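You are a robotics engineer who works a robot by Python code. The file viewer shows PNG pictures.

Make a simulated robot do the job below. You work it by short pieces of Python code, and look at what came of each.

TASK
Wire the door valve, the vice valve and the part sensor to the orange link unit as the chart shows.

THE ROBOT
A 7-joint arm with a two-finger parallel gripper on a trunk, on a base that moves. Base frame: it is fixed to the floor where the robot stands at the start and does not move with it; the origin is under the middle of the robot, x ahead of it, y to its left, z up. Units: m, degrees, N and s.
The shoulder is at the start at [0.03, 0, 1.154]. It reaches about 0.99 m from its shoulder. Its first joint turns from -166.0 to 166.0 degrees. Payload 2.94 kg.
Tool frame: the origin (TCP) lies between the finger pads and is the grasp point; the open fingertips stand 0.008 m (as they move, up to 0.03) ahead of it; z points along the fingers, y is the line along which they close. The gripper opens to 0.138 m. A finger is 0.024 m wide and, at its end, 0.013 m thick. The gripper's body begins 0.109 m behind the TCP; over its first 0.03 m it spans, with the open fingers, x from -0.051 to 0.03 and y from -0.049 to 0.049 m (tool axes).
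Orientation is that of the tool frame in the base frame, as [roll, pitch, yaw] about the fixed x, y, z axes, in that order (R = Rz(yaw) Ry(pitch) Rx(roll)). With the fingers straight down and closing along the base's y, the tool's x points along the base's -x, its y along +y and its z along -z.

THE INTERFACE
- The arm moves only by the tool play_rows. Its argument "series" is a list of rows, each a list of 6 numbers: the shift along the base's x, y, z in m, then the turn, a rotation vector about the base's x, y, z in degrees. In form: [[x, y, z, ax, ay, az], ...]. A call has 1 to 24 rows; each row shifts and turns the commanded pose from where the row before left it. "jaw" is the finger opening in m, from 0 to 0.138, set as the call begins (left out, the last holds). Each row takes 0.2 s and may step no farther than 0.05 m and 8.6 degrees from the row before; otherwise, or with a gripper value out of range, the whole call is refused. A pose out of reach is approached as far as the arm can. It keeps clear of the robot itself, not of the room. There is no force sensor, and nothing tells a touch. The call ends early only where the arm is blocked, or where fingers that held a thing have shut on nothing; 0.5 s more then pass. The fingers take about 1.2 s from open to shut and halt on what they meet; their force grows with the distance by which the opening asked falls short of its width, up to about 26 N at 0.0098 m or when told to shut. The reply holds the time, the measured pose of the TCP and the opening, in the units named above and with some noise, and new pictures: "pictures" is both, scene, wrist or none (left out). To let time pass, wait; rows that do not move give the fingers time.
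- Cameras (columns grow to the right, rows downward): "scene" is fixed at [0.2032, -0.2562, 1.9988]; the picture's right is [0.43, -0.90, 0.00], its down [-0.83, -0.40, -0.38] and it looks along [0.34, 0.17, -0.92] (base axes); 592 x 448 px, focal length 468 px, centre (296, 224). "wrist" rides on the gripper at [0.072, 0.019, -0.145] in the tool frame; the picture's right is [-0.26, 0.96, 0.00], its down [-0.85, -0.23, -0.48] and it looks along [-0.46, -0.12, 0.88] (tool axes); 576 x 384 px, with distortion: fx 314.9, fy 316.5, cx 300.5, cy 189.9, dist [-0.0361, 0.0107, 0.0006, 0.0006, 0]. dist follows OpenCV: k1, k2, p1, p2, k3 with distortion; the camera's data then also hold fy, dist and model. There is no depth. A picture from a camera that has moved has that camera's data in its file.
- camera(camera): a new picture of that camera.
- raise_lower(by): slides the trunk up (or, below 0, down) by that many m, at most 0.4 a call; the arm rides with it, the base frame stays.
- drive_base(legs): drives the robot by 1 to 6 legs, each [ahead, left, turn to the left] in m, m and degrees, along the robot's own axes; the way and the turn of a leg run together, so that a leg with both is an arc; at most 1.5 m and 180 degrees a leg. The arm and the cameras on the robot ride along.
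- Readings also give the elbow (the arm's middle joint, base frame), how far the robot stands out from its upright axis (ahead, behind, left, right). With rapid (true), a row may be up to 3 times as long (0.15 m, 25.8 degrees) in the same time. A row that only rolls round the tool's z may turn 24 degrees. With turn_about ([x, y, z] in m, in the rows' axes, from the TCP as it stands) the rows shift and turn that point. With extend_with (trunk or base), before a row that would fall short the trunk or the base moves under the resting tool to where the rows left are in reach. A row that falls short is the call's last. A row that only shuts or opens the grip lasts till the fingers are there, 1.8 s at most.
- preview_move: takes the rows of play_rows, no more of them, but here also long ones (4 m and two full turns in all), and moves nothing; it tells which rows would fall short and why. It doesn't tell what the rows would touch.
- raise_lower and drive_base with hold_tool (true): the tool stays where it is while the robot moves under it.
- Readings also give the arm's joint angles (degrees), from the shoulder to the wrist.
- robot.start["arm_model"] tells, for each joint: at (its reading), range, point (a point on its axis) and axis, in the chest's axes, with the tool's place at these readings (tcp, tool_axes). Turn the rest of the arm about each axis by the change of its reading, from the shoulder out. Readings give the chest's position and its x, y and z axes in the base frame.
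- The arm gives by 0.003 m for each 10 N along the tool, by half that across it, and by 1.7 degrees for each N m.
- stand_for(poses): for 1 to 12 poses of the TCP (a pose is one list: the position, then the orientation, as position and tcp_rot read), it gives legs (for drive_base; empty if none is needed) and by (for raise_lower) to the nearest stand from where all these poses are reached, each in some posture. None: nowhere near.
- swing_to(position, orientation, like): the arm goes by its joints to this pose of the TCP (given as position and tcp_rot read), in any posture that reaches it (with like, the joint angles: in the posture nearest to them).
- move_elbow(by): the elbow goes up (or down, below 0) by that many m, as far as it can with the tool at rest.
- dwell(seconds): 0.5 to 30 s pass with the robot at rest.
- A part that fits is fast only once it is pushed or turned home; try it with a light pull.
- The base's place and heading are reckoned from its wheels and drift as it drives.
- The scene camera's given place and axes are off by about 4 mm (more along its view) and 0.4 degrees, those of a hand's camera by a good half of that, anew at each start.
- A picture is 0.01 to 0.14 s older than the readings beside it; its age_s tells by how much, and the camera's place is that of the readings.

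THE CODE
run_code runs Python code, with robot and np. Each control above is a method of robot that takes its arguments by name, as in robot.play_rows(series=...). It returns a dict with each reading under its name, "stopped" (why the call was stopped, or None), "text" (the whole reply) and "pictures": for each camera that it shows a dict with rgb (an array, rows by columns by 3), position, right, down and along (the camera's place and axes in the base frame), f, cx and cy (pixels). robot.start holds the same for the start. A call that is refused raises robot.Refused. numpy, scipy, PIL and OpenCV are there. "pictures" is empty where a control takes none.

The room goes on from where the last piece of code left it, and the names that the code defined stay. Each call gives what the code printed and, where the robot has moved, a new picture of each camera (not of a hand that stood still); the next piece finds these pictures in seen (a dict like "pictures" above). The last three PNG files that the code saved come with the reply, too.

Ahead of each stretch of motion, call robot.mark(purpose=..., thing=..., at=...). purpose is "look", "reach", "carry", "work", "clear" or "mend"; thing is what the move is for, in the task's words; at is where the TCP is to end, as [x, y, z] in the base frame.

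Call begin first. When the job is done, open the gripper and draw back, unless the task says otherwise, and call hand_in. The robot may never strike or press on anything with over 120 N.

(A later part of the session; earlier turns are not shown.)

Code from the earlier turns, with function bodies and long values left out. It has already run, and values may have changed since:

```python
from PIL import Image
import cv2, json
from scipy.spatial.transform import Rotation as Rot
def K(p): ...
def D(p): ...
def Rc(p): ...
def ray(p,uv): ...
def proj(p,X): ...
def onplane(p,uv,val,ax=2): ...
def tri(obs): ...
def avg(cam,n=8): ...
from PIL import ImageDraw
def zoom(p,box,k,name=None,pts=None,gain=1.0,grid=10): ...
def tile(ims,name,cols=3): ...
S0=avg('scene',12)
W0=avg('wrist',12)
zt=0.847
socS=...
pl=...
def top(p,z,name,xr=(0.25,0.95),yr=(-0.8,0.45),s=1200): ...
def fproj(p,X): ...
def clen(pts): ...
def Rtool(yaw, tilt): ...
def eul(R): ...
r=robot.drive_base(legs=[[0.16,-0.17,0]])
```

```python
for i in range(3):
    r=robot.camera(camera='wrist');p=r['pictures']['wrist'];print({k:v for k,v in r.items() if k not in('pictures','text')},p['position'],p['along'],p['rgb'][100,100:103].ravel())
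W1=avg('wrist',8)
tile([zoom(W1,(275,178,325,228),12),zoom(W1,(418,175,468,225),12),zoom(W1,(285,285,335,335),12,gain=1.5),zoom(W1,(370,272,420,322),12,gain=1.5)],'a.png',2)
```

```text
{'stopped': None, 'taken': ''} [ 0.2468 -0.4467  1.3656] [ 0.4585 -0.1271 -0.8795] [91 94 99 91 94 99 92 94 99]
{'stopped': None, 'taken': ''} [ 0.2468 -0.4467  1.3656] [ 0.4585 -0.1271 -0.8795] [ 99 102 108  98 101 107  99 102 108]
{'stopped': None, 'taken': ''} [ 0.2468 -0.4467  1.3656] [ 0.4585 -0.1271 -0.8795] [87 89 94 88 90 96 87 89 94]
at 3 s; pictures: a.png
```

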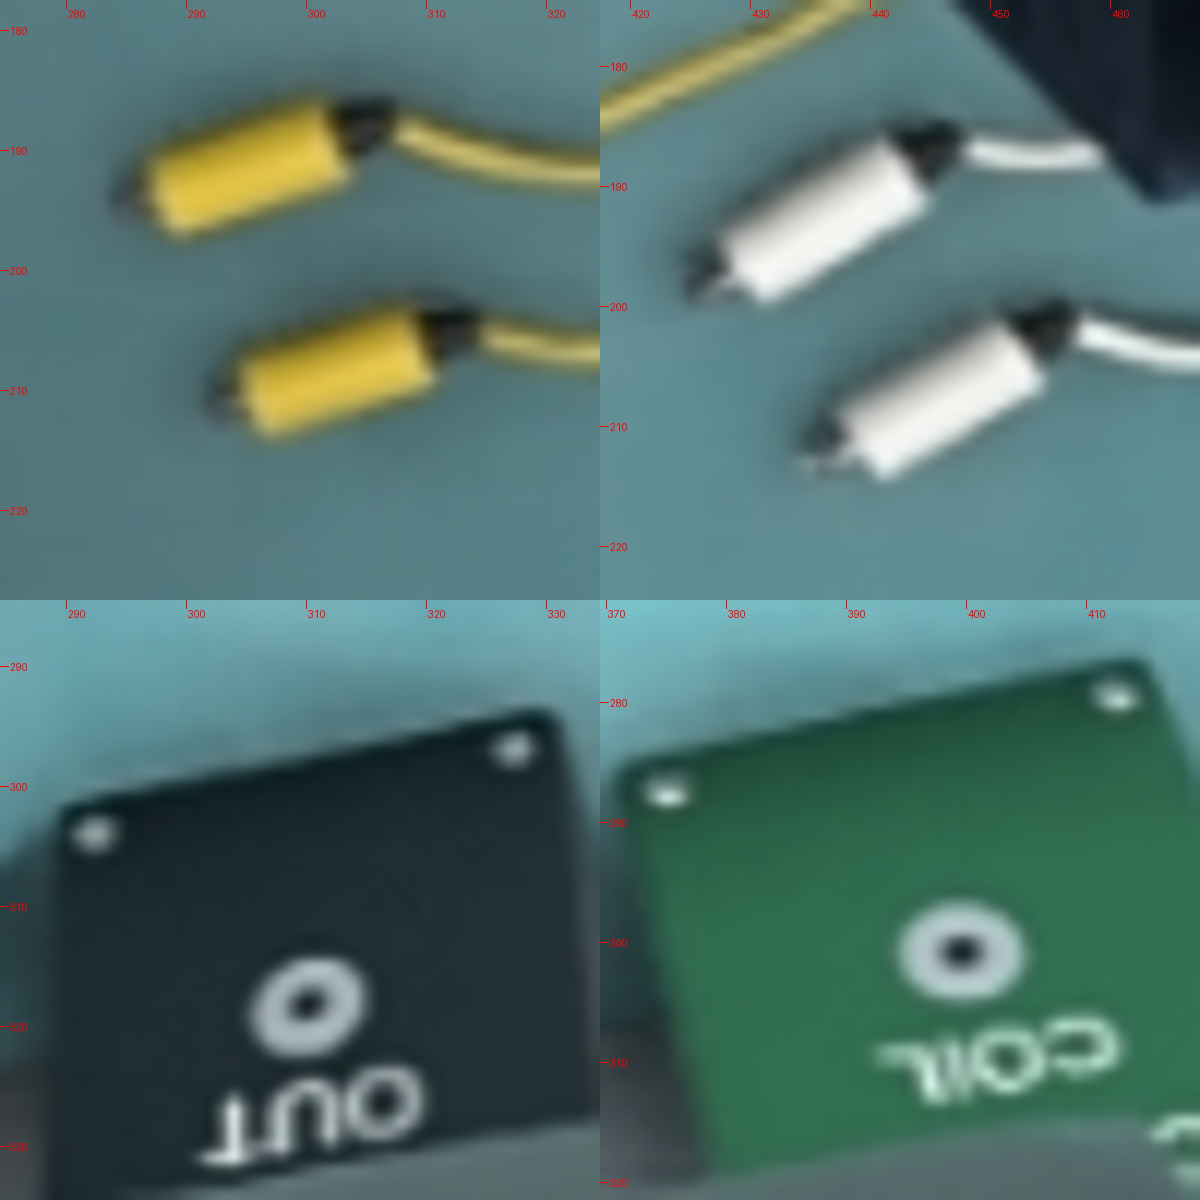

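```python
for k,a,b in [('Yfar',(459.5,329.3),(302.4,208.4)),('Ynear',(455.7,345),(295,191.4)),('Wfar',(369.2,258.4),(446,207.6)),('Wnear',(369.8,273.9),(436,192.8)),('part',socS['part'],(310.1,318.3)),('vice',socS['vice'],(399.6,300.6))]:
    print(k,tri([(S0,np.array(a)),(W1,np.array(b))]))
from scipy.interpolate import CubicSpline, PchipInterpolator
from scipy.spatial.transform import Slerp
R_t0=np.diag([-1.,1,-1]); P_t0=np.array([0.1603,-0.2965,1.2203])
Rct=R_t0.T@Rc(W0); Pct=R_t0.T@(W0['position']-P_t0)
def toolpose(p):
    R=Rc(p)@Rct.T; return p['position']-R@Pct,R
def now(): return toolpose(robot.camera(camera='wrist')['pictures']['wrist'])
def mkrows(P0,R0,wps,v=0.04,w=7.5,nmin=2):
    # wps: list of (P,R); smooth spline through them with eased ends
    Ps=np.array([P0]+[np.array(a,float) for a,_ in wps]);Rs=Rot.from_matrix([R0]+[b for _,b in wps])
    seg=[max(np.linalg.norm(Ps[i+1]-Ps[i])/v,np.degrees((Rs[i+1]*Rs[i].inv()).magnitude())/w,1e-3) for i in range(len(wps))]
    t=np.r_[0,np.cumsum(seg)];f=PchipInterpolator(t,Ps);sl=Slerp(t,Rs)
    n=max(nmin,int(np.ceil(t[-1]))+ (2 if t[-1]>2 else 1))
    while True:
        wt=np.minimum(1,np.minimum(np.arange(n)+1,np.arange(n)[::-1]+1)/3.);u=np.clip(np.r_[0,np.cumsum(wt)]/wt.sum()*t[-1],0,t[-1])
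        P=f(u);R=sl(u)
        rows=np.array([np.r_[P[i+1]-P[i],(R[i+1]*R[i].inv()).as_rotvec(degrees=True)] for i in range(n)])
        if np.linalg.norm(rows[:,:3],axis=1).max()<0.0495 and np.linalg.norm(rows[:,3:],axis=1).max()<8.55: return rows.tolist()
        n+=1
LOG=[]
def go(wps,jaw=None,v=0.04,w=7.5,nmin=2,preview=False):
    P0,R0=now();rows=mkrows(P0,R0,wps,v,w,nmin)
    if preview: print(len(rows),robot.preview_move(series=rows[:24])['text']);return
    for i in range(0,len(rows),24):
        kw={} if jaw is None else dict(jaw=jaw)
        r=robot.play_rows(series=rows[i:i+24],**kw)
        if r['stopped']: print('STOPPED',r['text']);break
    P,R=now();LOG.append((r,P,R))
    print('rows',len(rows),'t',r['time'],'read',r['position'],r['tcp_rot'],'open',r['opening'],'q',r['joint angles'],'elbow',r['elbow'])
    print('  tool',P,'err mm',1000*(P-wps[-1][0]),'deg',Rot.from_matrix(R@wps[-1][1].T).as_rotvec(degrees=True))
    return r
TILT=18
R=Rtool(-84,TILT)
go([(np.array([.553,-.527,.855])-0.10*R[:,2],R)],preview=True)
```

```text
Yfar (array([ 0.5534, -0.5277,  0.8531]), [array([0.1198, 0.0148]), array([ 0.1183, -0.0821])])
Ynear (array([ 0.5133, -0.5309,  0.8546]), [array([0.1325, 0.0145]), array([ 0.1314, -0.0957])])
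Wfar (array([ 0.6254, -0.2617,  0.8535]), [array([ 0.1236, -0.0497]), array([ 0.0989, -0.1512])])
Wnear (array([ 0.5874, -0.2785,  0.8539]), [array([-0.0195,  0.0085]), array([-0.0152,  0.0251])])
part (array([ 0.7907, -0.5759,  0.9063]), [array([0.3256, 0.0872]), array([ 0.3244, -0.1498])])
vice (array([ 0.7906, -0.3848,  0.9054]), [array([ 0.2624, -0.0113]), array([ 0.2384, -0.1977])])
14 every row is in reach
at 3 s; pictures: scene, wrist
```

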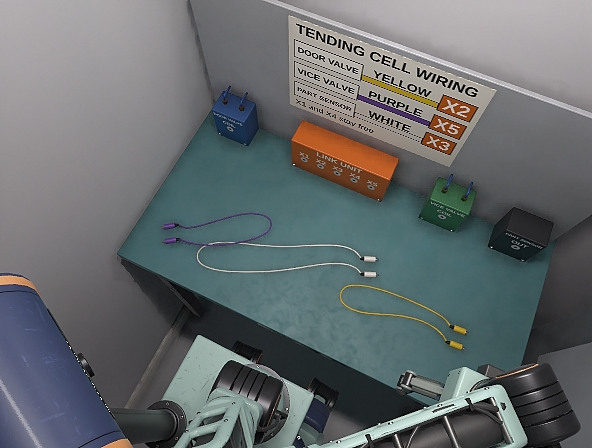

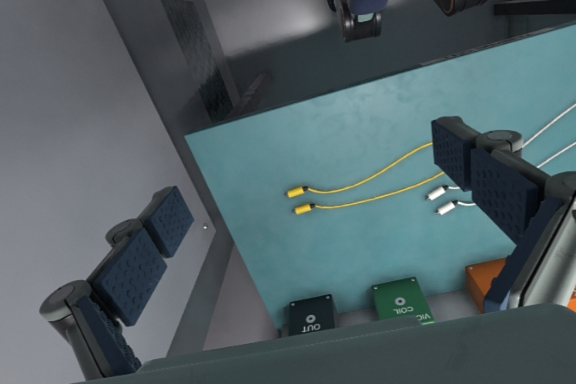

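```python
R=Rtool(-84,TILT);Pp=np.array([.5532,-.5275,.854])
robot.mark(purpose="reach",thing="yellow cable's first plug",at=[float(v) for v in Pp-0.025*R[:,2]])
go([(Pp-0.08*R[:,2],R)],jaw=0.028)
W2=avg('wrist',6)
zoom(W2,(0,0,576,384),3,'a.png',grid=50)
zoom(W2,(220,110,390,260),8,'b.png',gain=1.5)
```

```text
rows 14 t 6.3 read [0.5523, -0.5031, 0.9299] [179.9, 18.4, 96.4] open 0.0276 q [-3.8, 38.5, -48.1, 116.1, 32.2, 26.7, 21.3] elbow [0.4326, -0.1786, 1.4199]
  tool [ 0.5525 -0.5036  0.9316] err mm [ 1.9235 -0.7108  1.551 ] deg [-0.2327  0.0108  0.2659]
at 6 s; pictures: scene, wrist, a.png, b.png
```

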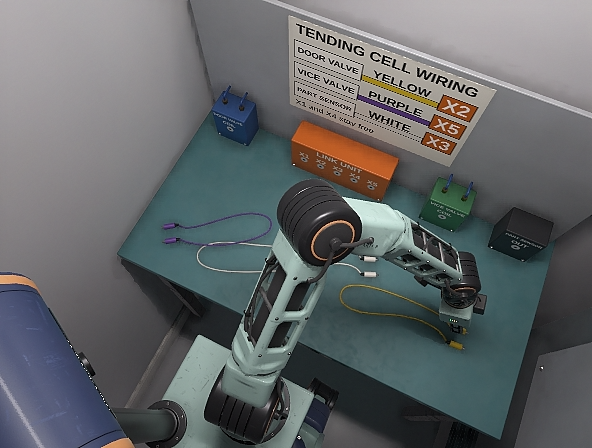

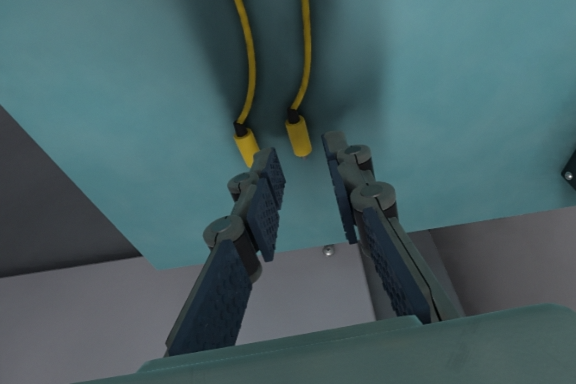

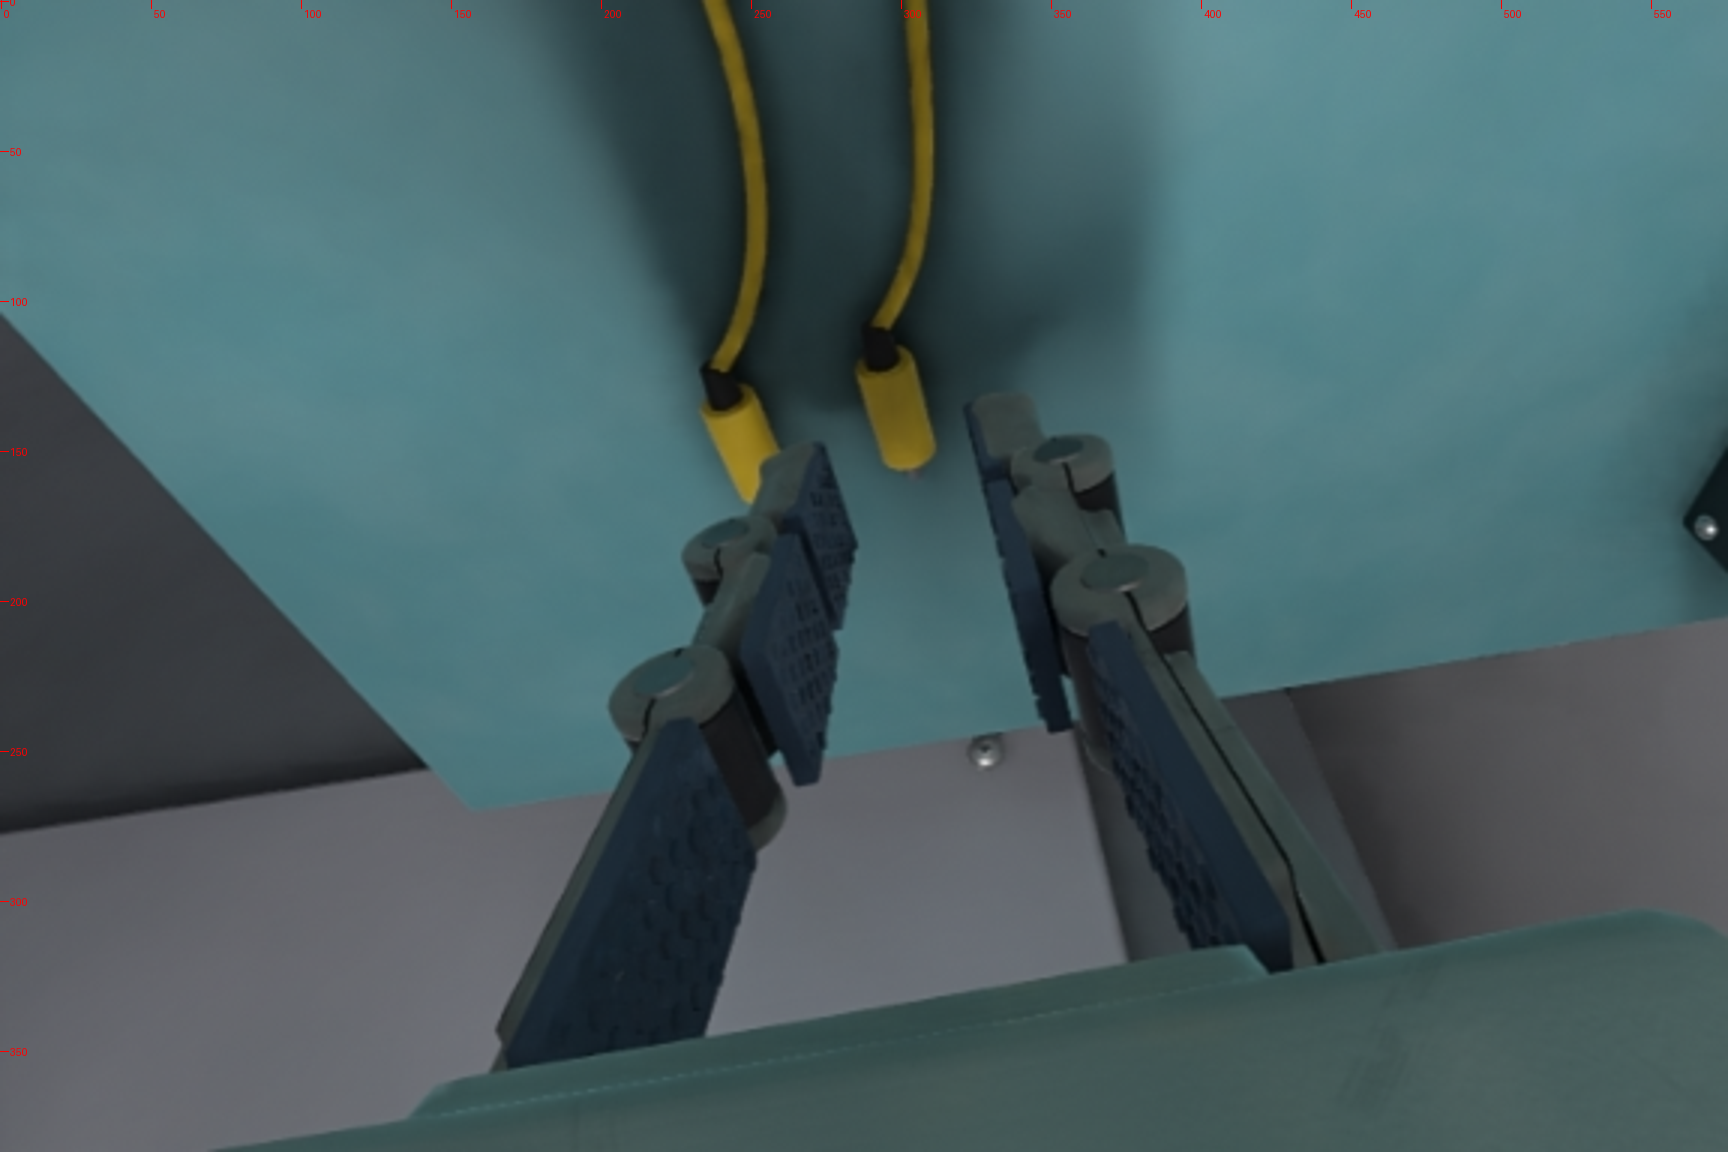

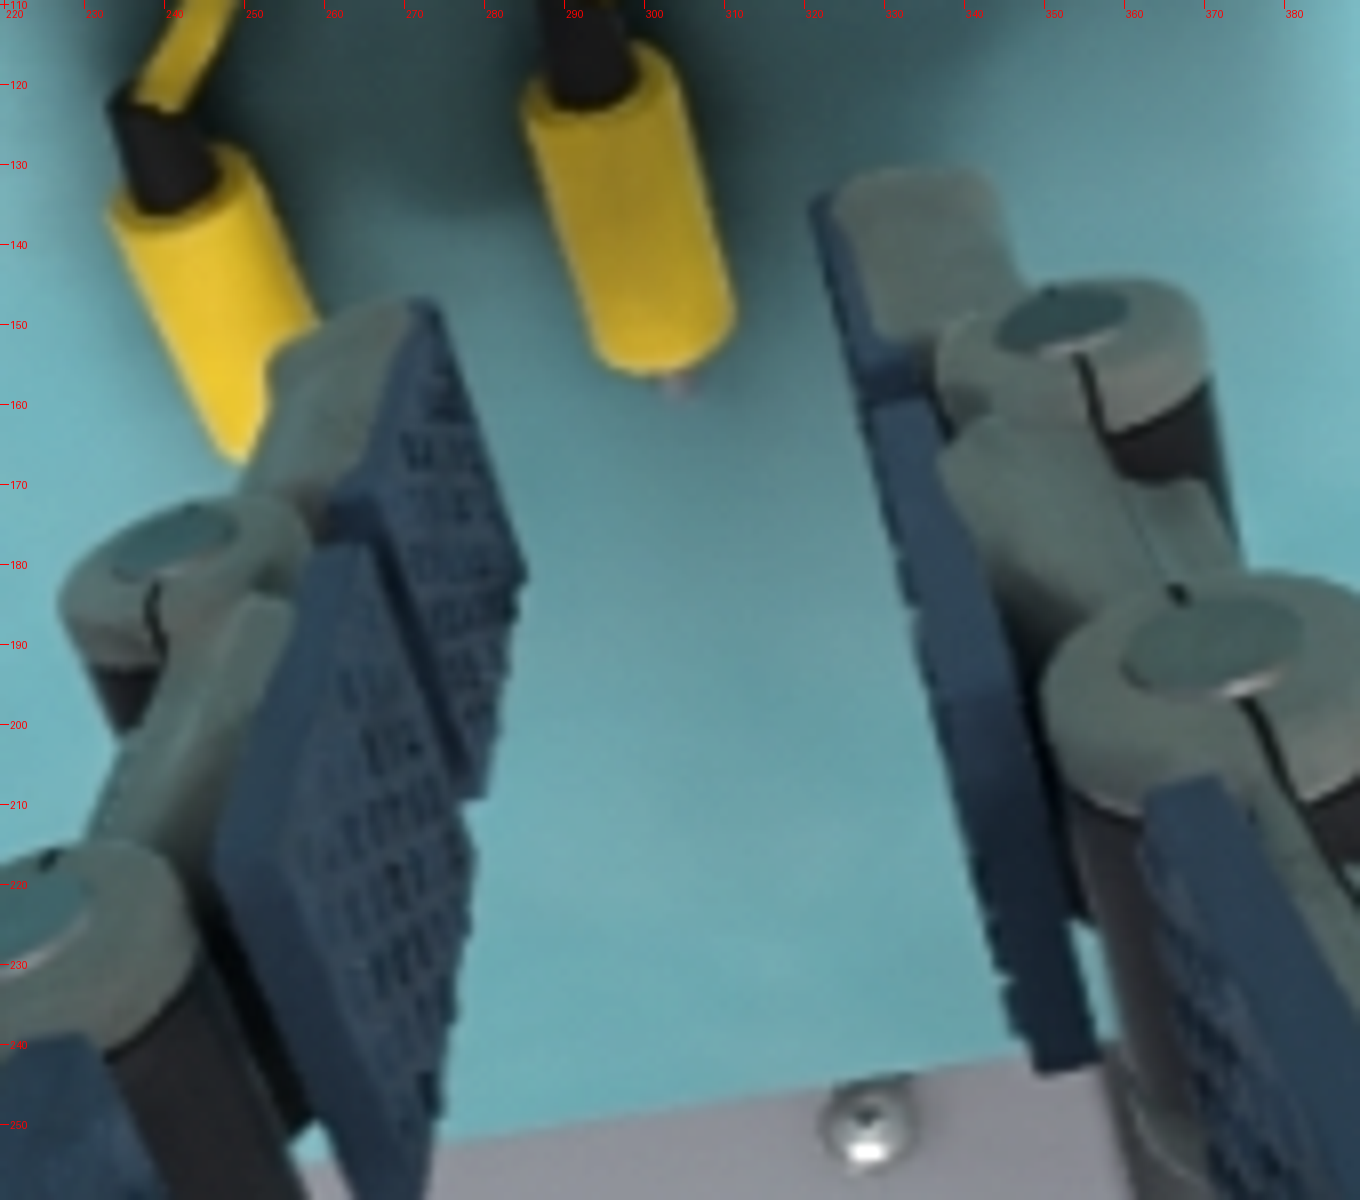

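```python
def intool(p):
    q=dict(p);q['position']=Pct;q['right'],q['down'],q['along']=Rct.T;return q
T=intool(W2)
print(Pct,Rct.T)
for n,uv in dict(Lnear=(273.5,147.3),Rnear=(320.5,134.5),Lbase=(267.5,173)).items(): print(n,onplane(T,uv,0.012,0),onplane(T,uv,0.011,0))
for n,uv in dict(Lfar=(285.3,181.5),Lbasefar=(280,209)).items(): print(n,onplane(T,uv,-0.012,0),onplane(T,uv,-0.011,0))
print('screw',tri([(W0,np.array([166,292.5])),(W1,np.array([205,227.3])),(W2,np.array([327.8,250.3]))]))
print('plug',tri([(W0,np.array((245.9,284.6))),(W1,np.array((302.4,208.4))),(W2,np.array([298.3,135.5]))]))
print('plug',tri([(S0,np.array((459.5,329.3))),(W2,np.array([298.3,135.5]))]))
am=robot.start['arm_model']
def fk(r):
    M=np.eye(4)
    for a,q,p,ax in zip(am['at'],r['joint angles'],am['point'],am['axis']):
        ax=np.array(ax)/np.linalg.norm(ax);Rj=Rot.from_rotvec(ax*np.radians(q-a)).as_matrix();J=np.eye(4);J[:3,:3]=Rj;J[:3,3]=p-Rj@p;M=M@J
    C=np.array(r['chest axes']).T
    return np.array(r['chest position'])+C@(M[:3,:3]@am['tcp']+M[:3,3]),C@M[:3,:3]@np.array(am['tool_axes']).T
print(LOG[-1][0]['text']);print(fk(LOG[-1][0])[0],eul(fk(LOG[-1][0])[1]),eul(LOG[-1][2]))
for p in (W2,seen['wrist'],robot.camera(camera='wrist')['pictures']['wrist']): print(p['position'],p['along'],toolpose(p)[0])
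zoom(W1,(120,170,210,270),10,'a.png',gain=1.8);zoom(W1,(415,105,505,205),10,'b.png',gain=1.8)
```

```text
[ 0.0717  0.0196 -0.1453] [[-0.2618  0.9651 -0.0017]
 [-0.8487 -0.2311 -0.4757]
 [-0.4595 -0.1231  0.8796]]
Lnear [ 0.012  -0.0128  0.0294] [ 0.011  -0.0133  0.0323]
Rnear [0.012  0.0157 0.0303] [0.011  0.0157 0.0333]
Lbase [ 0.012  -0.0131 -0.0055] [ 0.011  -0.0137 -0.0032]
Lfar [-0.012  -0.0127  0.0307] [-0.011  -0.0123  0.0286]
Lbasefar [-0.012  -0.0143 -0.001 ] [-0.011  -0.0139 -0.0027]
screw (array([ 0.5631, -0.7444,  0.8187]), [array([-0.5463,  1.2368]), array([-0.055, -0.311]), array([-0.9419, -1.6869])])
plug (array([ 0.5531, -0.5283,  0.8549]), [array([-0.4746,  0.4696]), array([-0.1992,  0.3568]), array([-1.4542, -2.5287])])
plug (array([ 0.5529, -0.527 ,  0.8585]), [array([ 0.4926, -0.3102]), array([-1.6426, -0.9541])])
time: 6.3
position: [0.5523, -0.5031, 0.9299]
tcp_rot: [179.9, 18.4, 96.4]
opening: 0.0276
joint angles: [-3.8, 38.5, -48.1, 116.1, 32.2, 26.7, 21.3]
elbow: [0.4326, -0.1786, 1.4199]
joints allow a turn about the tool's z of: [180.0, -270.0]
trunk travel left (down, up): [-0.374, 0.079]
robot x, y, heading: [0.1611, -0.1689, -0.3]
stands out: [0.441, 0.283, 0.283, 0.356]
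chest position: [0.1594, -0.1686, 1.1541]
chest axes: [[1.0, -0.0054, 0.0], [0.0054, 1.0, 0.0], [0.0, 0.0, 1.0]]
[ 0.5517 -0.503   0.9299] [-179.9179   18.2447   96.3482] [-179.9626   18.2302   96.2775]
[ 0.5597 -0.3886  1.0472] [-0.0452 -0.7208 -0.6917] [ 0.5525 -0.5036  0.9316]
[ 0.5597 -0.3886  1.0472] [-0.0452 -0.7208 -0.6917] [ 0.5525 -0.5036  0.9316]
[ 0.5597 -0.3886  1.0472] [-0.0452 -0.7208 -0.6917] [ 0.5525 -0.5036  0.9316]
at 6 s; pictures: a.png, b.png
```

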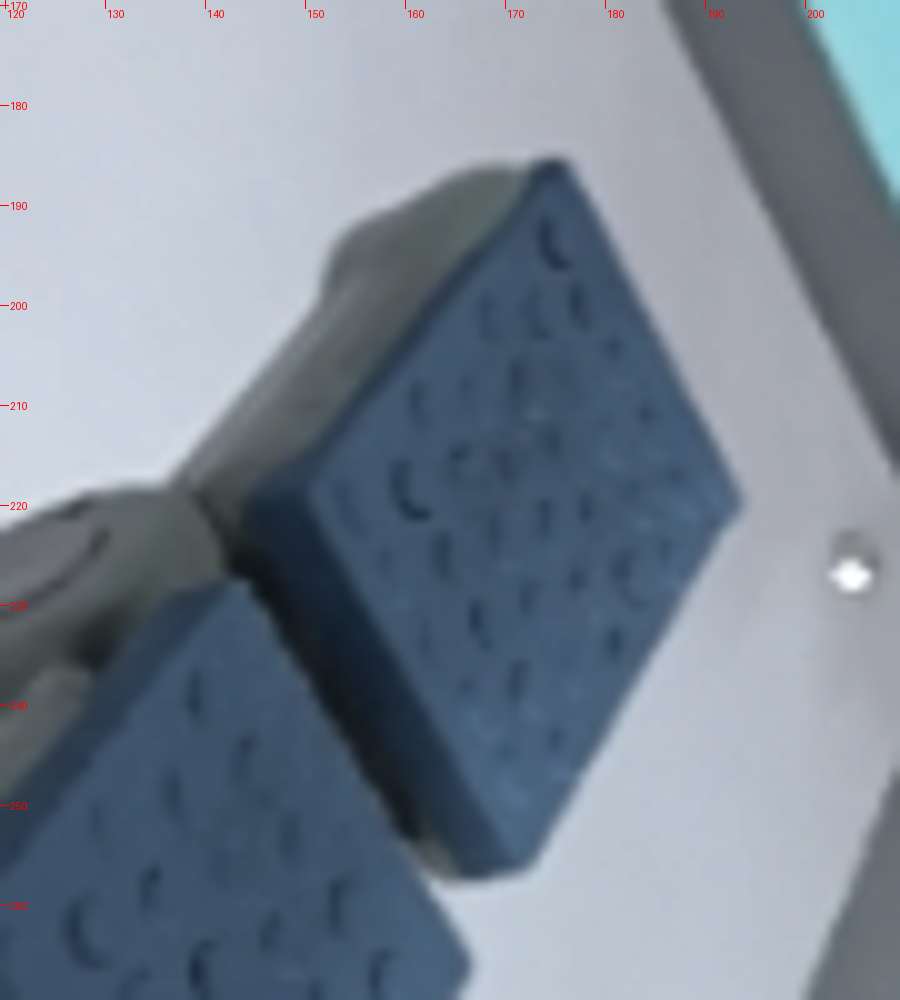

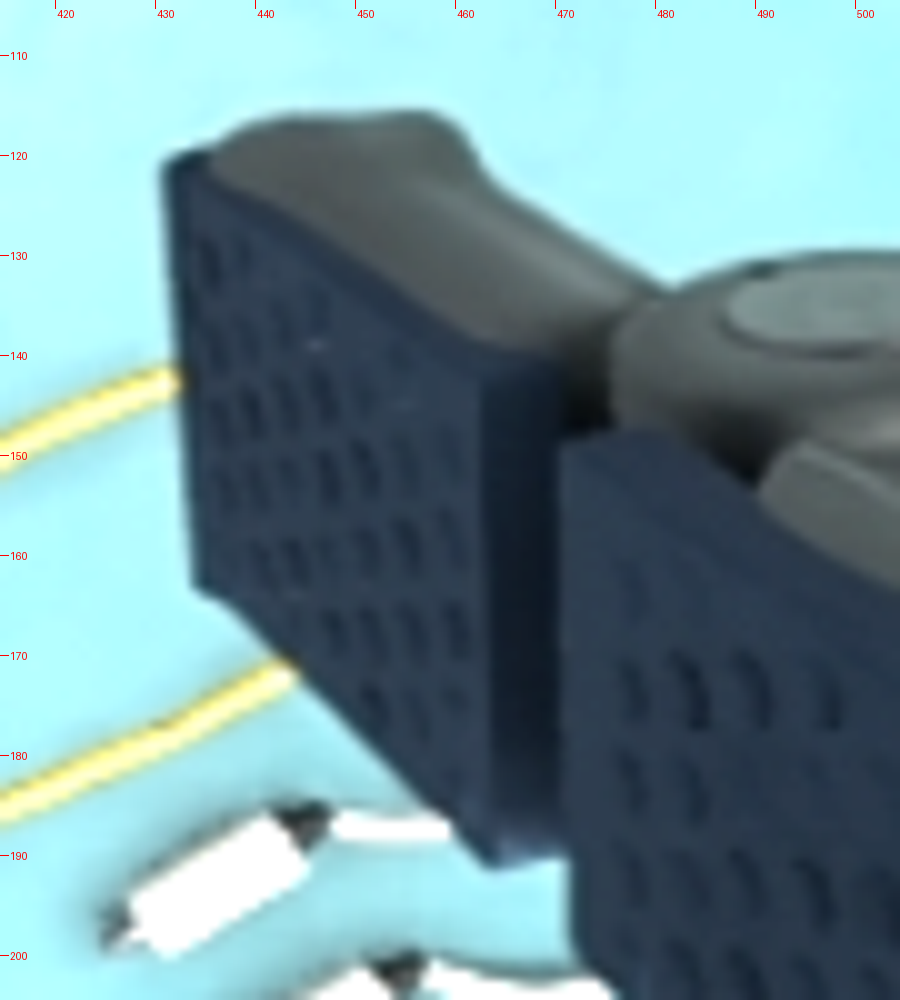

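```python
from scipy.spatial import ConvexHull
from scipy.optimize import least_squares
from scipy.ndimage import map_coordinates, gaussian_filter1d
def axis_of(yaw,pitch=0): 
    y,p=np.radians([yaw,pitch]);return np.array([np.cos(y)*np.cos(p),np.sin(y)*np.cos(p),np.sin(p)])
TH=np.linspace(0,2*np.pi,60,endpoint=False)
def circ(C,a,r):
    u=np.cross(a,[0,0,1.]);u/=np.linalg.norm(u);v=np.cross(a,u);return C+r*(np.outer(np.cos(TH),u)+np.outer(np.sin(TH),v))
def cylhull(p,C,a,r,s0,s1): 
    return ConvexHull(fproj(p,np.r_[circ(C+a*s0,a,r),circ(C+a*s1,a,r)]))
def sd(h,pts): return (pts@h.equations[:,:2].T+h.equations[:,2]).max(1)
CH=dict(Y=np.array([1,0.3,-0.6]),W=np.array([.7,.2,.1]),P=np.array([0.6,-1,0.45]))
def edge_search(img,pts,ns,rng,thr):
    s=np.arange(-rng,rng+.01,0.1);out=[];gs=[]
    for q,n in zip(pts,ns):
        xy=q+np.outer(s,n);pr=map_coordinates(img,[xy[:,1],xy[:,0]],order=3,prefilter=False,mode='nearest')
        g=-gaussian_filter1d(pr,3,order=1)*10;i=g.argmax()
        if 2<i<len(s)-3 and g[i]>thr:
            d=0.5*(g[i-1]-g[i+1])/(g[i-1]-2*g[i]+g[i+1]);out.append(q+n*(s[i]+.1*d));gs.append(g[i])
    return np.array(out).reshape(-1,2)
def plug_edges(p,col,C,a,r,L,rng=3,thr=5,keep=None):
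    h=cylhull(p,C,a,r,-L/2,L/2);V=h.points[h.vertices];V=np.r_[V,V[:1]];d=np.r_[0,np.cumsum(np.linalg.norm(np.diff(V,axis=0),axis=1))]
    s=np.arange(0,d[-1],1.0);pts=np.stack([np.interp(s,d,V[:,0]),np.interp(s,d,V[:,1])],1)
    ns=h.equations[(pts@h.equations[:,:2].T+h.equations[:,2]).argmax(1),:2]
    ok=(sd(cylhull(p,C,a,.0045,-L/2-.010,-L/2),pts)>1.5)&(sd(cylhull(p,C,a,.002,L/2+.003,L/2+.008),pts)>0.5)
    if keep is not None: ok&=keep(pts)
    return edge_search(p['rgb'].astype(float)@CH[col],pts[ok],ns[ok],rng,thr)
def fitplug(p,col,C,yaw,r=.007,L=.029,free=True,keep=None,rngs=(5,2.5,2)):
    x=np.array([C[0]*1e3,C[1]*1e3,yaw,r*1e3,L*1e3]);z=C[2]
    def un(x): return np.array([x[0]/1e3,x[1]/1e3,z]),axis_of(x[2]),x[3]/1e3,x[4]/1e3
    for rng in rngs:
        E=plug_edges(p,col,*un(x),rng=rng,keep=keep)
        def f(x):
            C,a,r_,L_=un(x);return np.r_[sd(cylhull(p,C,a,r_,-L_/2,L_/2),E),(x[3:]-[r*1e3,L*1e3])*(0.1 if free else 100)]
        o=least_squares(f,x,loss='soft_l1',f_scale=.2);x=o.x
    return x,E,np.median(abs(o.fun[:-2]))
PL0=dict(Yfar=(.5532,-.5275,-84),Ynear=(.5132,-.5305,-84),Wfar=(.625,-.2617,-67),Wnear=(.5872,-.2784,-67),Pfar=(.478,.2503,127),Pnear=(.4447,.2264,127))
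EDG={};ims=[]
for vn,p,ks in [('S0',S0,list(PL0)),('W0',W0,list(PL0)[:4]),('W1',W1,list(PL0)[:4]),('W2',W2,['Yfar','Ynear'])]:
    for k in ks:
        keep=(lambda q:(q[:,1]<146)|((q[:,0]<247)&(q[:,1]<168))) if (vn,k)==('W2','Ynear') else None
        x,E,e=fitplug(p,k[0],[*PL0[k][:2],.855],PL0[k][2],keep=keep,rngs=(5,2.5,2) if vn=='W2' else (2,2,2));EDG[vn,k]=E;print(vn,k,x,len(E),round(e,3))
        if vn=='W2' or k in('Yfar','Pfar'):
            c=E.mean(0);ims.append(zoom(p,(int(c[0])-28,int(c[1])-28,int(c[0])+28,int(c[1])+28),9,pts=E))
tile(ims,'a.png')
ims=[]
for p,c in [(S0,(500,438)),(W1,(187,135)),(W2,(157,269)),(W2,(565,175)),(S0,(541,368)),(W0,(166,292)),(W1,(205,227)),(W2,(328,250))]:
    ims.append(zoom(p,(c[0]-10,c[1]-10,c[0]+10,c[1]+10),16,gain=1.5,grid=5))
tile(ims,'b.png',4)
```

```text
S0 Yfar [ 552.5931 -525.2981  -85.3471    6.0469   29.    ] 27 0.052
S0 Ynear [ 513.7749 -528.1937  -84.9698    6.0196   29.    ] 27 0.059
S0 Wfar [ 624.7038 -261.6252  -70.2319    5.8954   29.    ] 25 0.073
S0 Wnear [ 586.5025 -277.5607  -64.8297    6.0204   29.    ] 26 0.025
S0 Pfar [479.6016 249.0782 127.2948   6.1855  29.    ] 25 0.052
S0 Pnear [446.6028 224.0649 125.1705   6.2575  29.    ] 24 0.091
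W0 Yfar [ 552.7743 -525.0365  -86.2351    5.4012   28.9997] 24 0.055
W0 Ynear [ 513.6952 -528.1125  -86.1964    5.5274   28.9998] 25 0.052
W0 Wfar [ 624.9383 -260.4974  -67.2662    5.3448   28.9992] 27 0.06
W0 Wnear [ 587.222  -276.7545  -66.6641    5.366    28.9993] 26 0.048
W1 Yfar [ 553.0845 -526.7689  -84.9682    5.9471   28.9995] 35 0.051
W1 Ynear [ 514.0369 -530.1469  -84.7203    5.9713   28.9997] 35 0.049
W1 Wfar [ 625.5675 -262.3982  -67.6627    5.7012   28.9998] 36 0.046
W1 Wnear [ 587.6423 -278.6368  -66.4364    5.7209   28.9993] 37 0.061
W2 Yfar [ 553.9066 -531.131   -85.3681    7.1016   27.4692] 87 0.077
W2 Ynear [ 514.6852 -534.152   -84.9837    7.0374   27.4725] 59 0.05
at 6 s; pictures: a.png, b.png
```

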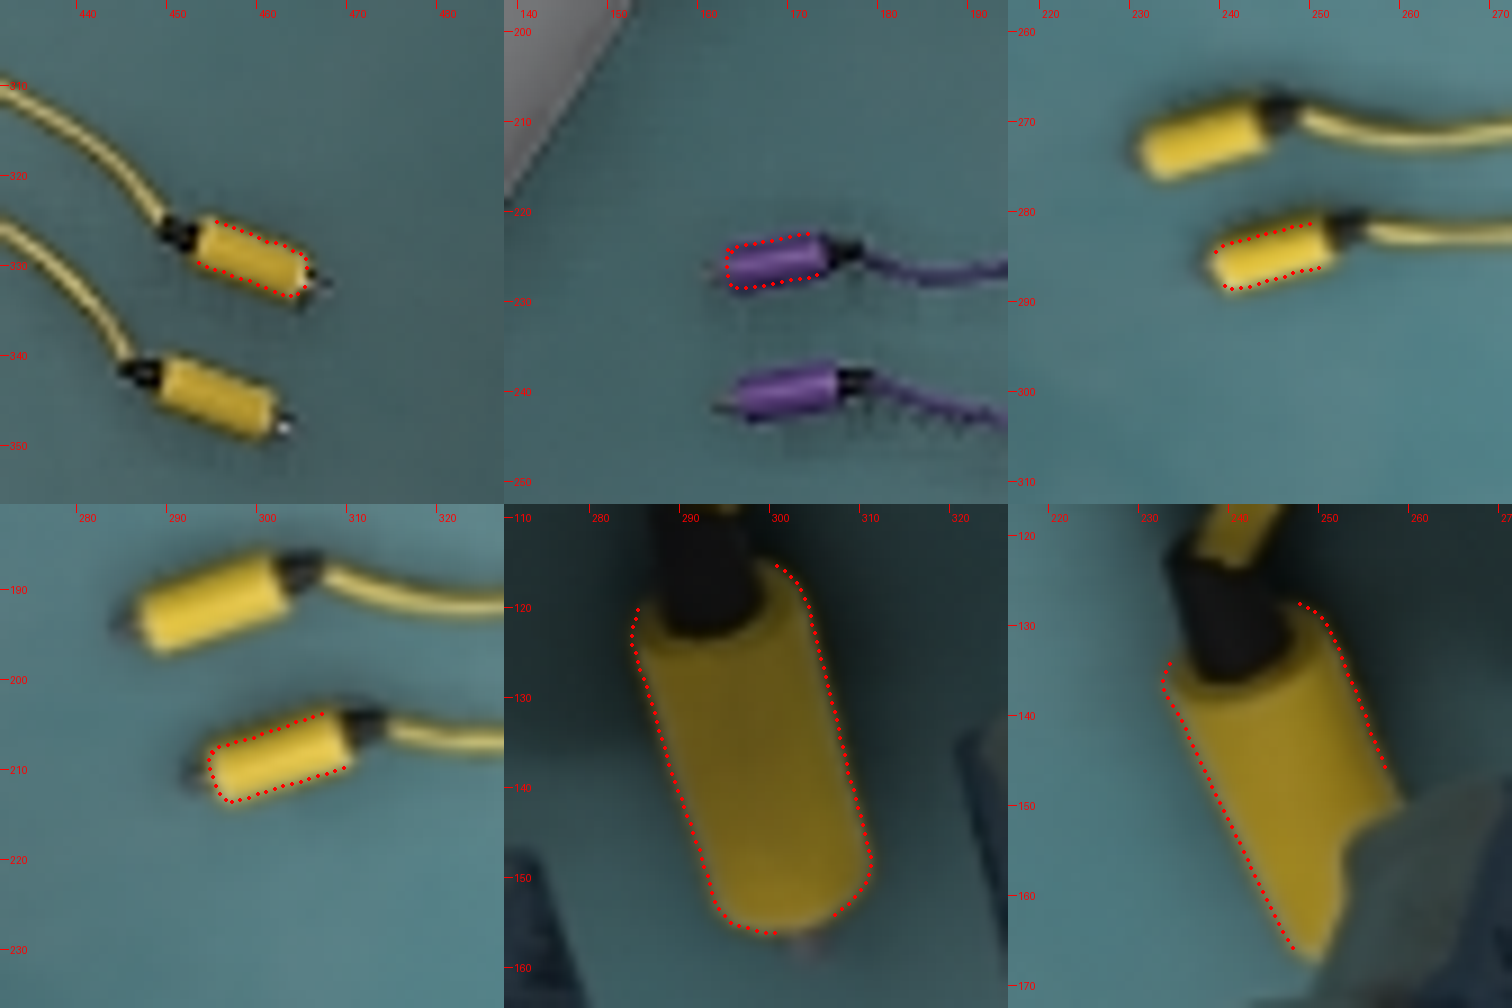

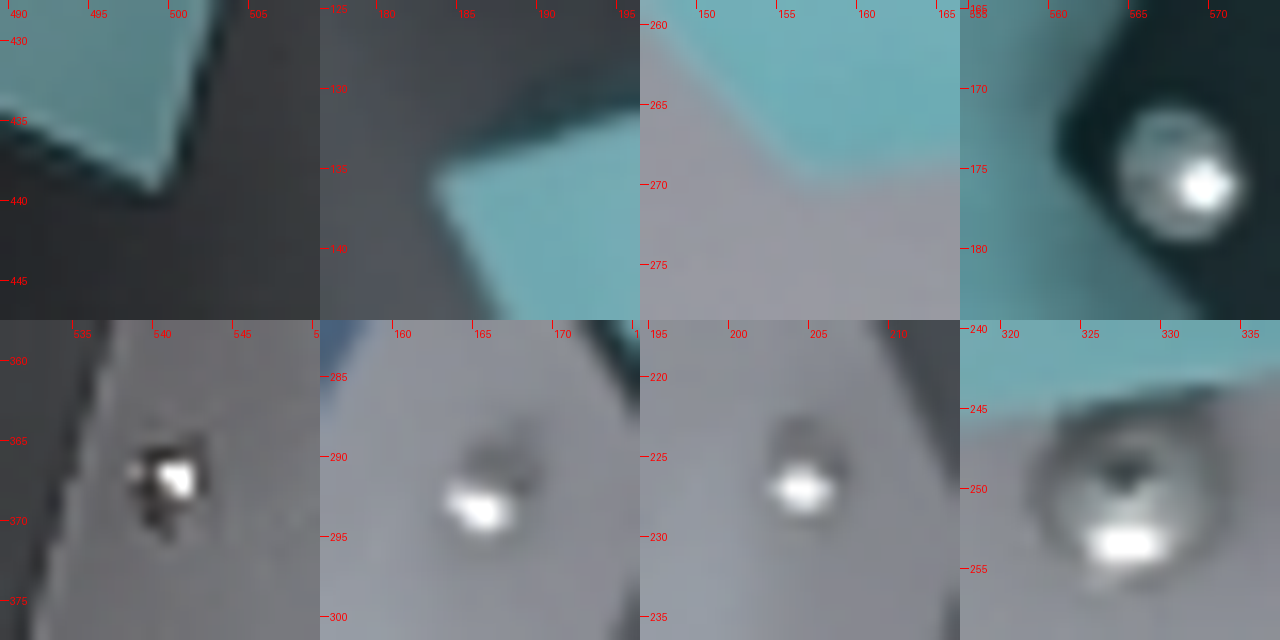

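```python
def cam_from(P,R,base):
    q={k:base[k] for k in base if k not in('position','right','down','along')};q['position']=P;q['right'],q['down'],q['along']=R.T;return q
def rv(d): return Rot.from_rotvec(np.radians(d)).as_matrix()
Pct0,Rct0=np.array([.0718,.0193,-.1453]),Rct.copy()
def meanpose(l): return np.mean([a for a,_ in l],0),Rot.from_matrix([b for _,b in l]).mean().as_matrix()
def rdpose(r): return np.array(r['position']),Rot.from_euler('xyz',r['tcp_rot'],degrees=True).as_matrix()
VP={'W0':(np.array([.1603,-.297,1.2203]),R_t0),'W1':meanpose([toolpose(W1),rdpose(dict(position=[0.3173,-0.4658,1.2197],tcp_rot=[-179.9,0,179.7]))]),'W2':meanpose([toolpose(W2),rdpose(LOG[-1][0]),fk(LOG[-1][0])])}
OBS={'Yfar':dict(S0=(459.5,329.3),W0=(245.9,284.4),W1=(302.4,208.2),W2=fproj(W2,[.5539,-.5311,.855])[0]),
'Ynear':dict(S0=(455.7,345),W0=(238.2,272.0),W1=(295,191.2),W2=fproj(W2,[.5147,-.53415,.855])[0]),
'Wfar':dict(S0=(369.2,258.5),W0=(370.2,284.5),W1=(446,207.4)),'Wnear':dict(S0=(369.8,274),W0=(360,273.6),W1=(436,192.6)),
'part':dict(S0=socS['part'],W1=(310.1,318.3)),'vice':dict(S0=socS['vice'],W1=(399.6,300.6)),
'cab':dict(S0=(540.7,367.8),W0=(166.3,291.6),W1=(204.8,225.8),W2=(327.8,249.8)),
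'corner':dict(S0=(499.7,439.5),W1=(183.2,135.3),W2=(156.8,269.9)),
'bkscrewR':dict(S0=(521.9,259.7),W1=(292.4,303.9),W2=(568.1,175.3)),
'bkcornerR':dict(S0=(524.7,261.7),W1=(289,301.5),W2=(560,173.3))}
FING=[((.012,-.0138,.0298),(273.5,147.3)),((.012,.0138,.0298),(320.5,134.5)),((-.012,-.0138,.0298),(285.3,181.5)),
((.012,-.069,.008),(176.3,185.3)),((-.012,-.069,.008),(193.8,219.8)),((.012,.069,.008),(430.5,120.5)),((-.012,.069,.008),(433.8,163.3))]
def BA():
    vs=list(VP);ks=list(OBS)
    def cams(x):
        Ph,Rh=Pct0+x[:3]/1e3,Rct0@rv(x[3:6]);c={'T':cam_from(Ph,Rh,W0),'S0':cam_from(S0['position']+Rc(S0)@x[6:9]/1e3,Rc(S0)@rv(x[9:12]),S0)}
        for i,v in enumerate(vs):
            d=x[12+6*i:18+6*i];P,R=VP[v];P=P+d[:3]/1e3;R=rv(d[3:])@R;c[v]=cam_from(P+R@Ph,R@Rh,W0)
        return c
    n=12+6*len(vs);c0=cams(np.zeros(n));X0=np.array([tri([(c0[v],np.array(u)) for v,u in OBS[k].items()])[0] for k in ks])
    sig=np.r_[[1.5]*3,[.2]*3,3,3,5,[.3]*3,np.concatenate([[3,3,.4,.05,.05,.3] if v=='W0' else [.5]*3+[.08]*3 for v in vs])]
    def f(x):
        c=cams(x);X=X0+x[n:].reshape(-1,3)/1e3;res=[x[:n]/sig]
        for k,Xi in zip(ks,X):
            for v,u in OBS[k].items(): res.append((fproj(c[v],Xi)[0]-u)/.35)
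        for Xi,u in FING: res.append((fproj(c['T'],np.array(Xi))[0]-u)/.8)
        d=dict(zip(ks,X));z=np.array([d[k][2]-.007 for k in('Yfar','Ynear','Wfar','Wnear')]+[d['corner'][2],d['bkcornerR'][2]]);res.append((z-z.mean())/.0004)
        return np.concatenate(res)
    o=least_squares(f,np.zeros(n+3*len(ks)));cov=np.linalg.inv(o.jac.T@o.jac);s=np.sqrt(np.diag(cov))
    print('cost',o.cost,len(o.fun)-len(o.x));print('he',o.x[:6],s[:6]);print('sc',o.x[6:12])
    for i,v in enumerate(vs): print(v,VP[v][0],o.x[12+6*i:18+6*i])
    X=X0+o.x[n:].reshape(-1,3)/1e3
    for k,a,b in zip(ks,X,s[n:].reshape(-1,3)): print(k,a,b)
    return cams(o.x),dict(zip(ks,X))
CAM,PT=BA()
print([fproj(CAM['T'],np.array(Xi))[0]-u for Xi,u in FING])
```

```text
cost 10.820888604966633 52
he [-0.6435 -0.3837  0.3804 -0.0718 -0.272  -0.1175] [0.3896 0.3634 0.4624 0.0973 0.0994 0.1056]
sc [ 0.0161  0.4626  0.885  -0.1113  0.1394 -0.1099]
W0 [ 0.1603 -0.297   1.2203] [-0.8905 -0.4778  0.0093 -0.0159 -0.0034  0.1217]
W1 [ 0.3178 -0.4664  1.22  ] [ 0.0599  0.0503  0.048   0.0235 -0.0179  0.0263]
W2 [ 0.5522 -0.5032  0.9305] [-0.0277 -0.0329 -0.0494  0.0248  0.0236 -0.0382]
Yfar [ 0.5518 -0.5305  0.8551] [0.5588 0.7797 1.0815]
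Ynear [ 0.5128 -0.5338  0.8551] [0.5557 0.7539 1.0535]
Wfar [ 0.6232 -0.2654  0.855 ] [1.1884 0.866  1.1185]
Wnear [ 0.5855 -0.2819  0.855 ] [1.0999 0.8223 1.1151]
part [ 0.7894 -0.5782  0.9078] [2.3774 1.3936 2.7093]
vice [ 0.7891 -0.3877  0.9061] [2.3345 1.0792 2.5797]
cab [ 0.5612 -0.7467  0.8181] [0.7935 1.2966 1.4226]
corner [ 0.3605 -0.6906  0.8479] [0.7895 0.9852 1.0371]
bkscrewR [ 0.7882 -0.6183  0.8603] [1.3806 1.3593 1.396 ]
bkcornerR [ 0.7932 -0.6288  0.8479] [1.1507 1.234  1.1061]
[array([ 0.737 , -1.1604]), array([-0.5989, -0.2112]), array([ 0.4973, -0.0533]), array([-0.351, -0.056]), array([0.1853, 0.6126]), array([-0.2561,  0.2615]), array([-0.1615,  0.5205])]
at 6 s; pictures: none, as the robot has not moved
```

```python
HE=CAM['T'];Ph,Rh=HE['position'],Rc(HE)
def wcam(p,P,R): return cam_from(P+R@Ph,R@Rh,p)
def tcam(p): return cam_from(Ph,Rh,p)
RP,LP=.007,.0275
CUR=VP['W2'];VIEWS=[]
def go(wps,jaw=None,v=0.04,w=7.5,nmin=2,preview=False,tag=''):
    global CUR,W
    P0,R0=CUR;rows=mkrows(P0,R0,wps,v,w,nmin) if wps else [[0]*6]*nmin
    tgt=wps[-1] if wps else CUR
    if preview: print(len(rows),robot.preview_move(series=rows[:24])['text']);return
    for i in range(0,len(rows),24):
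        kw={} if jaw is None else dict(jaw=jaw)
        r=robot.play_rows(series=rows[i:i+24],**kw)
        if r['stopped']: print('STOPPED',r['text']);break
    raw=avg('wrist',5);ms=[toolpose(raw),rdpose(r),fk(r)];P,R=meanpose(ms)
    print('rows',len(rows),'t',r['time'],'open',r['opening'],'q',r['joint angles'],'elbow',r['elbow'],'chest z',r['chest position'][2])
    print('  tgt',tgt[0],'errs mm',[np.round(1000*(a-tgt[0]),1) for a,_ in ms],'mean',np.round(1000*(P-tgt[0]),1),'deg',np.round(Rot.from_matrix(R@tgt[1].T).as_rotvec(degrees=True),2))
    CUR=(np.array(tgt[0]),tgt[1]) if not r['stopped'] else (P,R)
    W=wcam(raw,P,R);VIEWS.append(dict(tag=tag,W=W,P=P,R=R,cmd=CUR,r=r));return r
x,E,e=fitplug(wcam(W2,*VP['W2']),'Y',PT['Yfar'],-85);print(x,e)
def grasp_pose(C,yaw):
    R=Rtool(yaw,TILT);return np.array(C)-.001*axis_of(yaw)-np.array([0,0,.0021])-.030*R[:,2],R
Cp=np.array([x[0]/1e3,x[1]/1e3,.8551]);yaw=x[2]
G=grasp_pose(Cp,yaw)
go([G],v=.015,tag='Y1 at')
x,E,e=fitplug(W,'Y',Cp,yaw);print(x,e)
zoom(W,(240,100,370,220),9,'a.png',pts=E,gain=1.8)
```

```text
[ 551.8385 -530.6413  -85.4069    7.053    27.218 ] 0.07436789134987976
rows 6 t 7.8 open 0.0276 q [4.3, 43.8, -40.7, 113.9, 36.8, 22.3, 18.6] elbow [0.4541, -0.2118, 1.396] chest z 1.1542
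  tgt [ 0.551  -0.5204  0.8815] errs mm [array([-1.4, -0.3,  1.4]), array([-1.4,  0.3, -0.7]), array([-0.8,  0.1,  0.5])] mean [-1.2  0.   0.4] deg [ 0.3  -0.15 -0.22]
[ 551.48   -530.2445  -85.3079    7.0957   27.1627] 0.05547083426469612
at 8 s; pictures: scene, wrist, a.png
```

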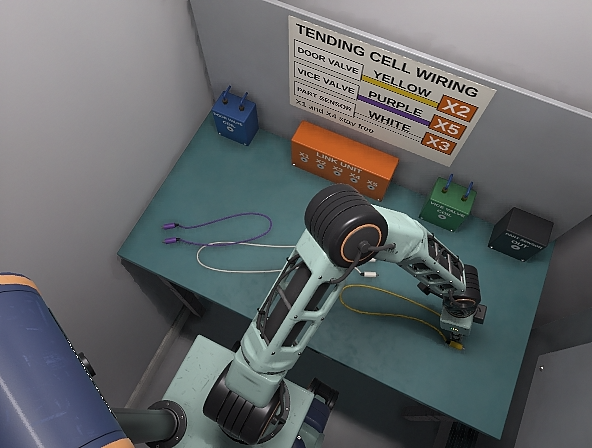

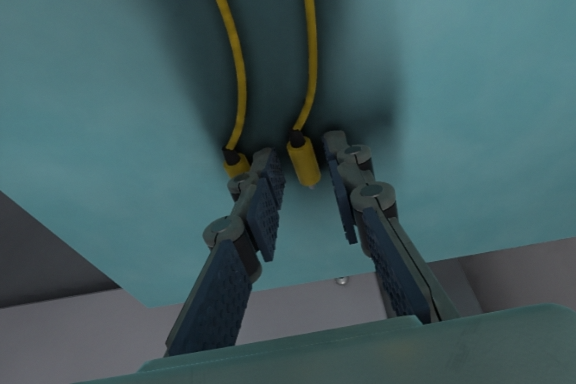

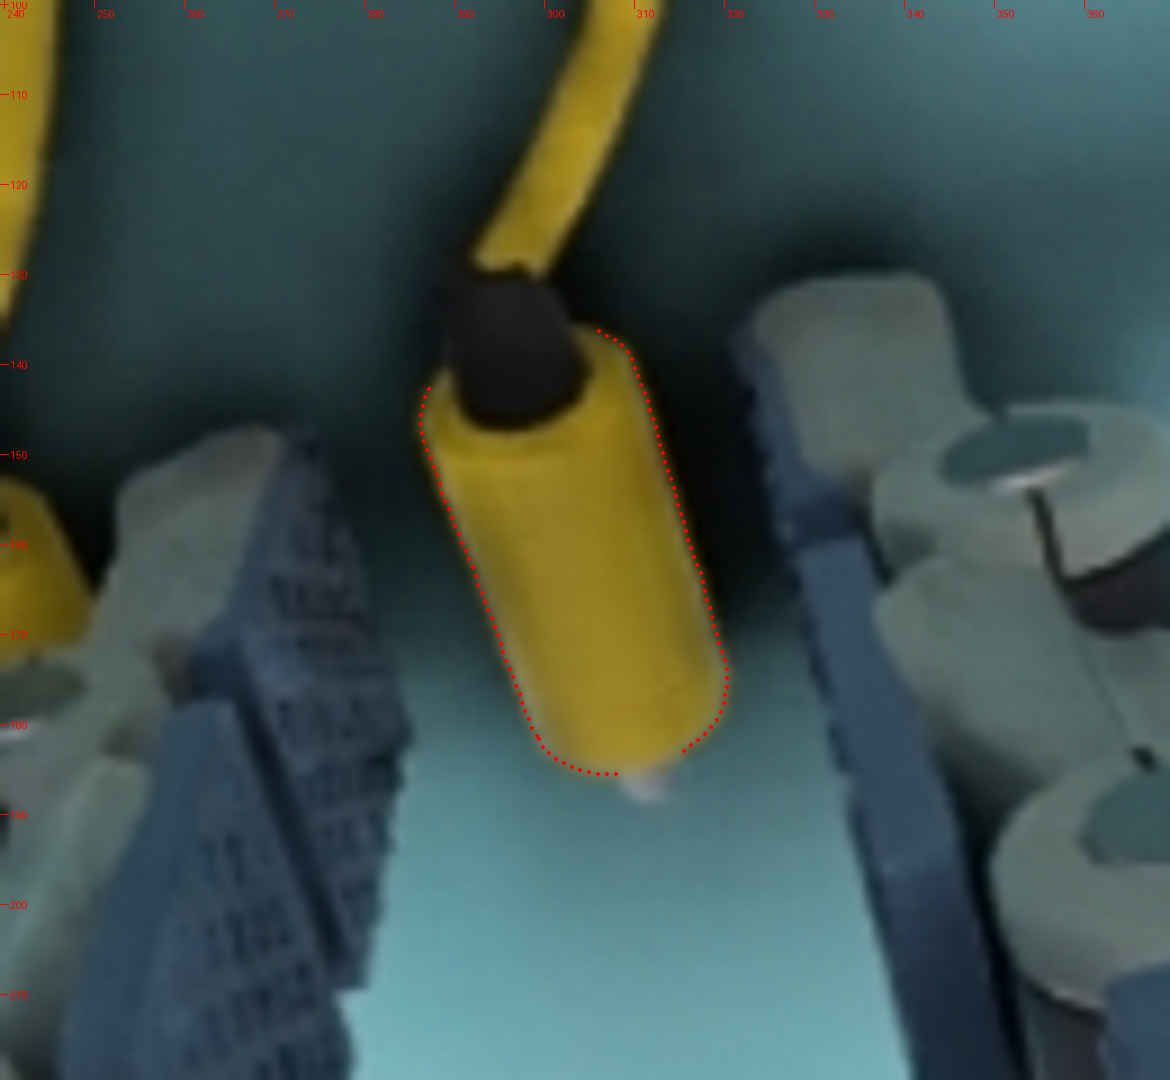

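```python
go([],jaw=0.0,nmin=1,tag='Y1 shut')
x,E,e=fitplug(W,'Y',Cp-[.0015,0,0],yaw);print(x,e)
zoom(W,(240,100,370,220),9,'a.png',pts=E,gain=1.8)
```

```text
rows 1 t 8.7 open 0.0142 q [4.3, 43.9, -40.6, 114.0, 36.8, 22.2, 18.6] elbow [0.4541, -0.2118, 1.396] chest z 1.1551
  tgt [ 0.551  -0.5204  0.8815] errs mm [array([-1.7, -0.6, -1. ]), array([ 0.1,  1.2, -0.6]), array([-0.3,  1.2, -0. ])] mean [-0.6  0.6 -0.5] deg [ 0.32 -0.09 -0.21]
[ 550.3332 -528.6676  -89.4316    6.0684   28.9291] 0.520695496242439
at 9 s; pictures: scene, wrist, a.png
```

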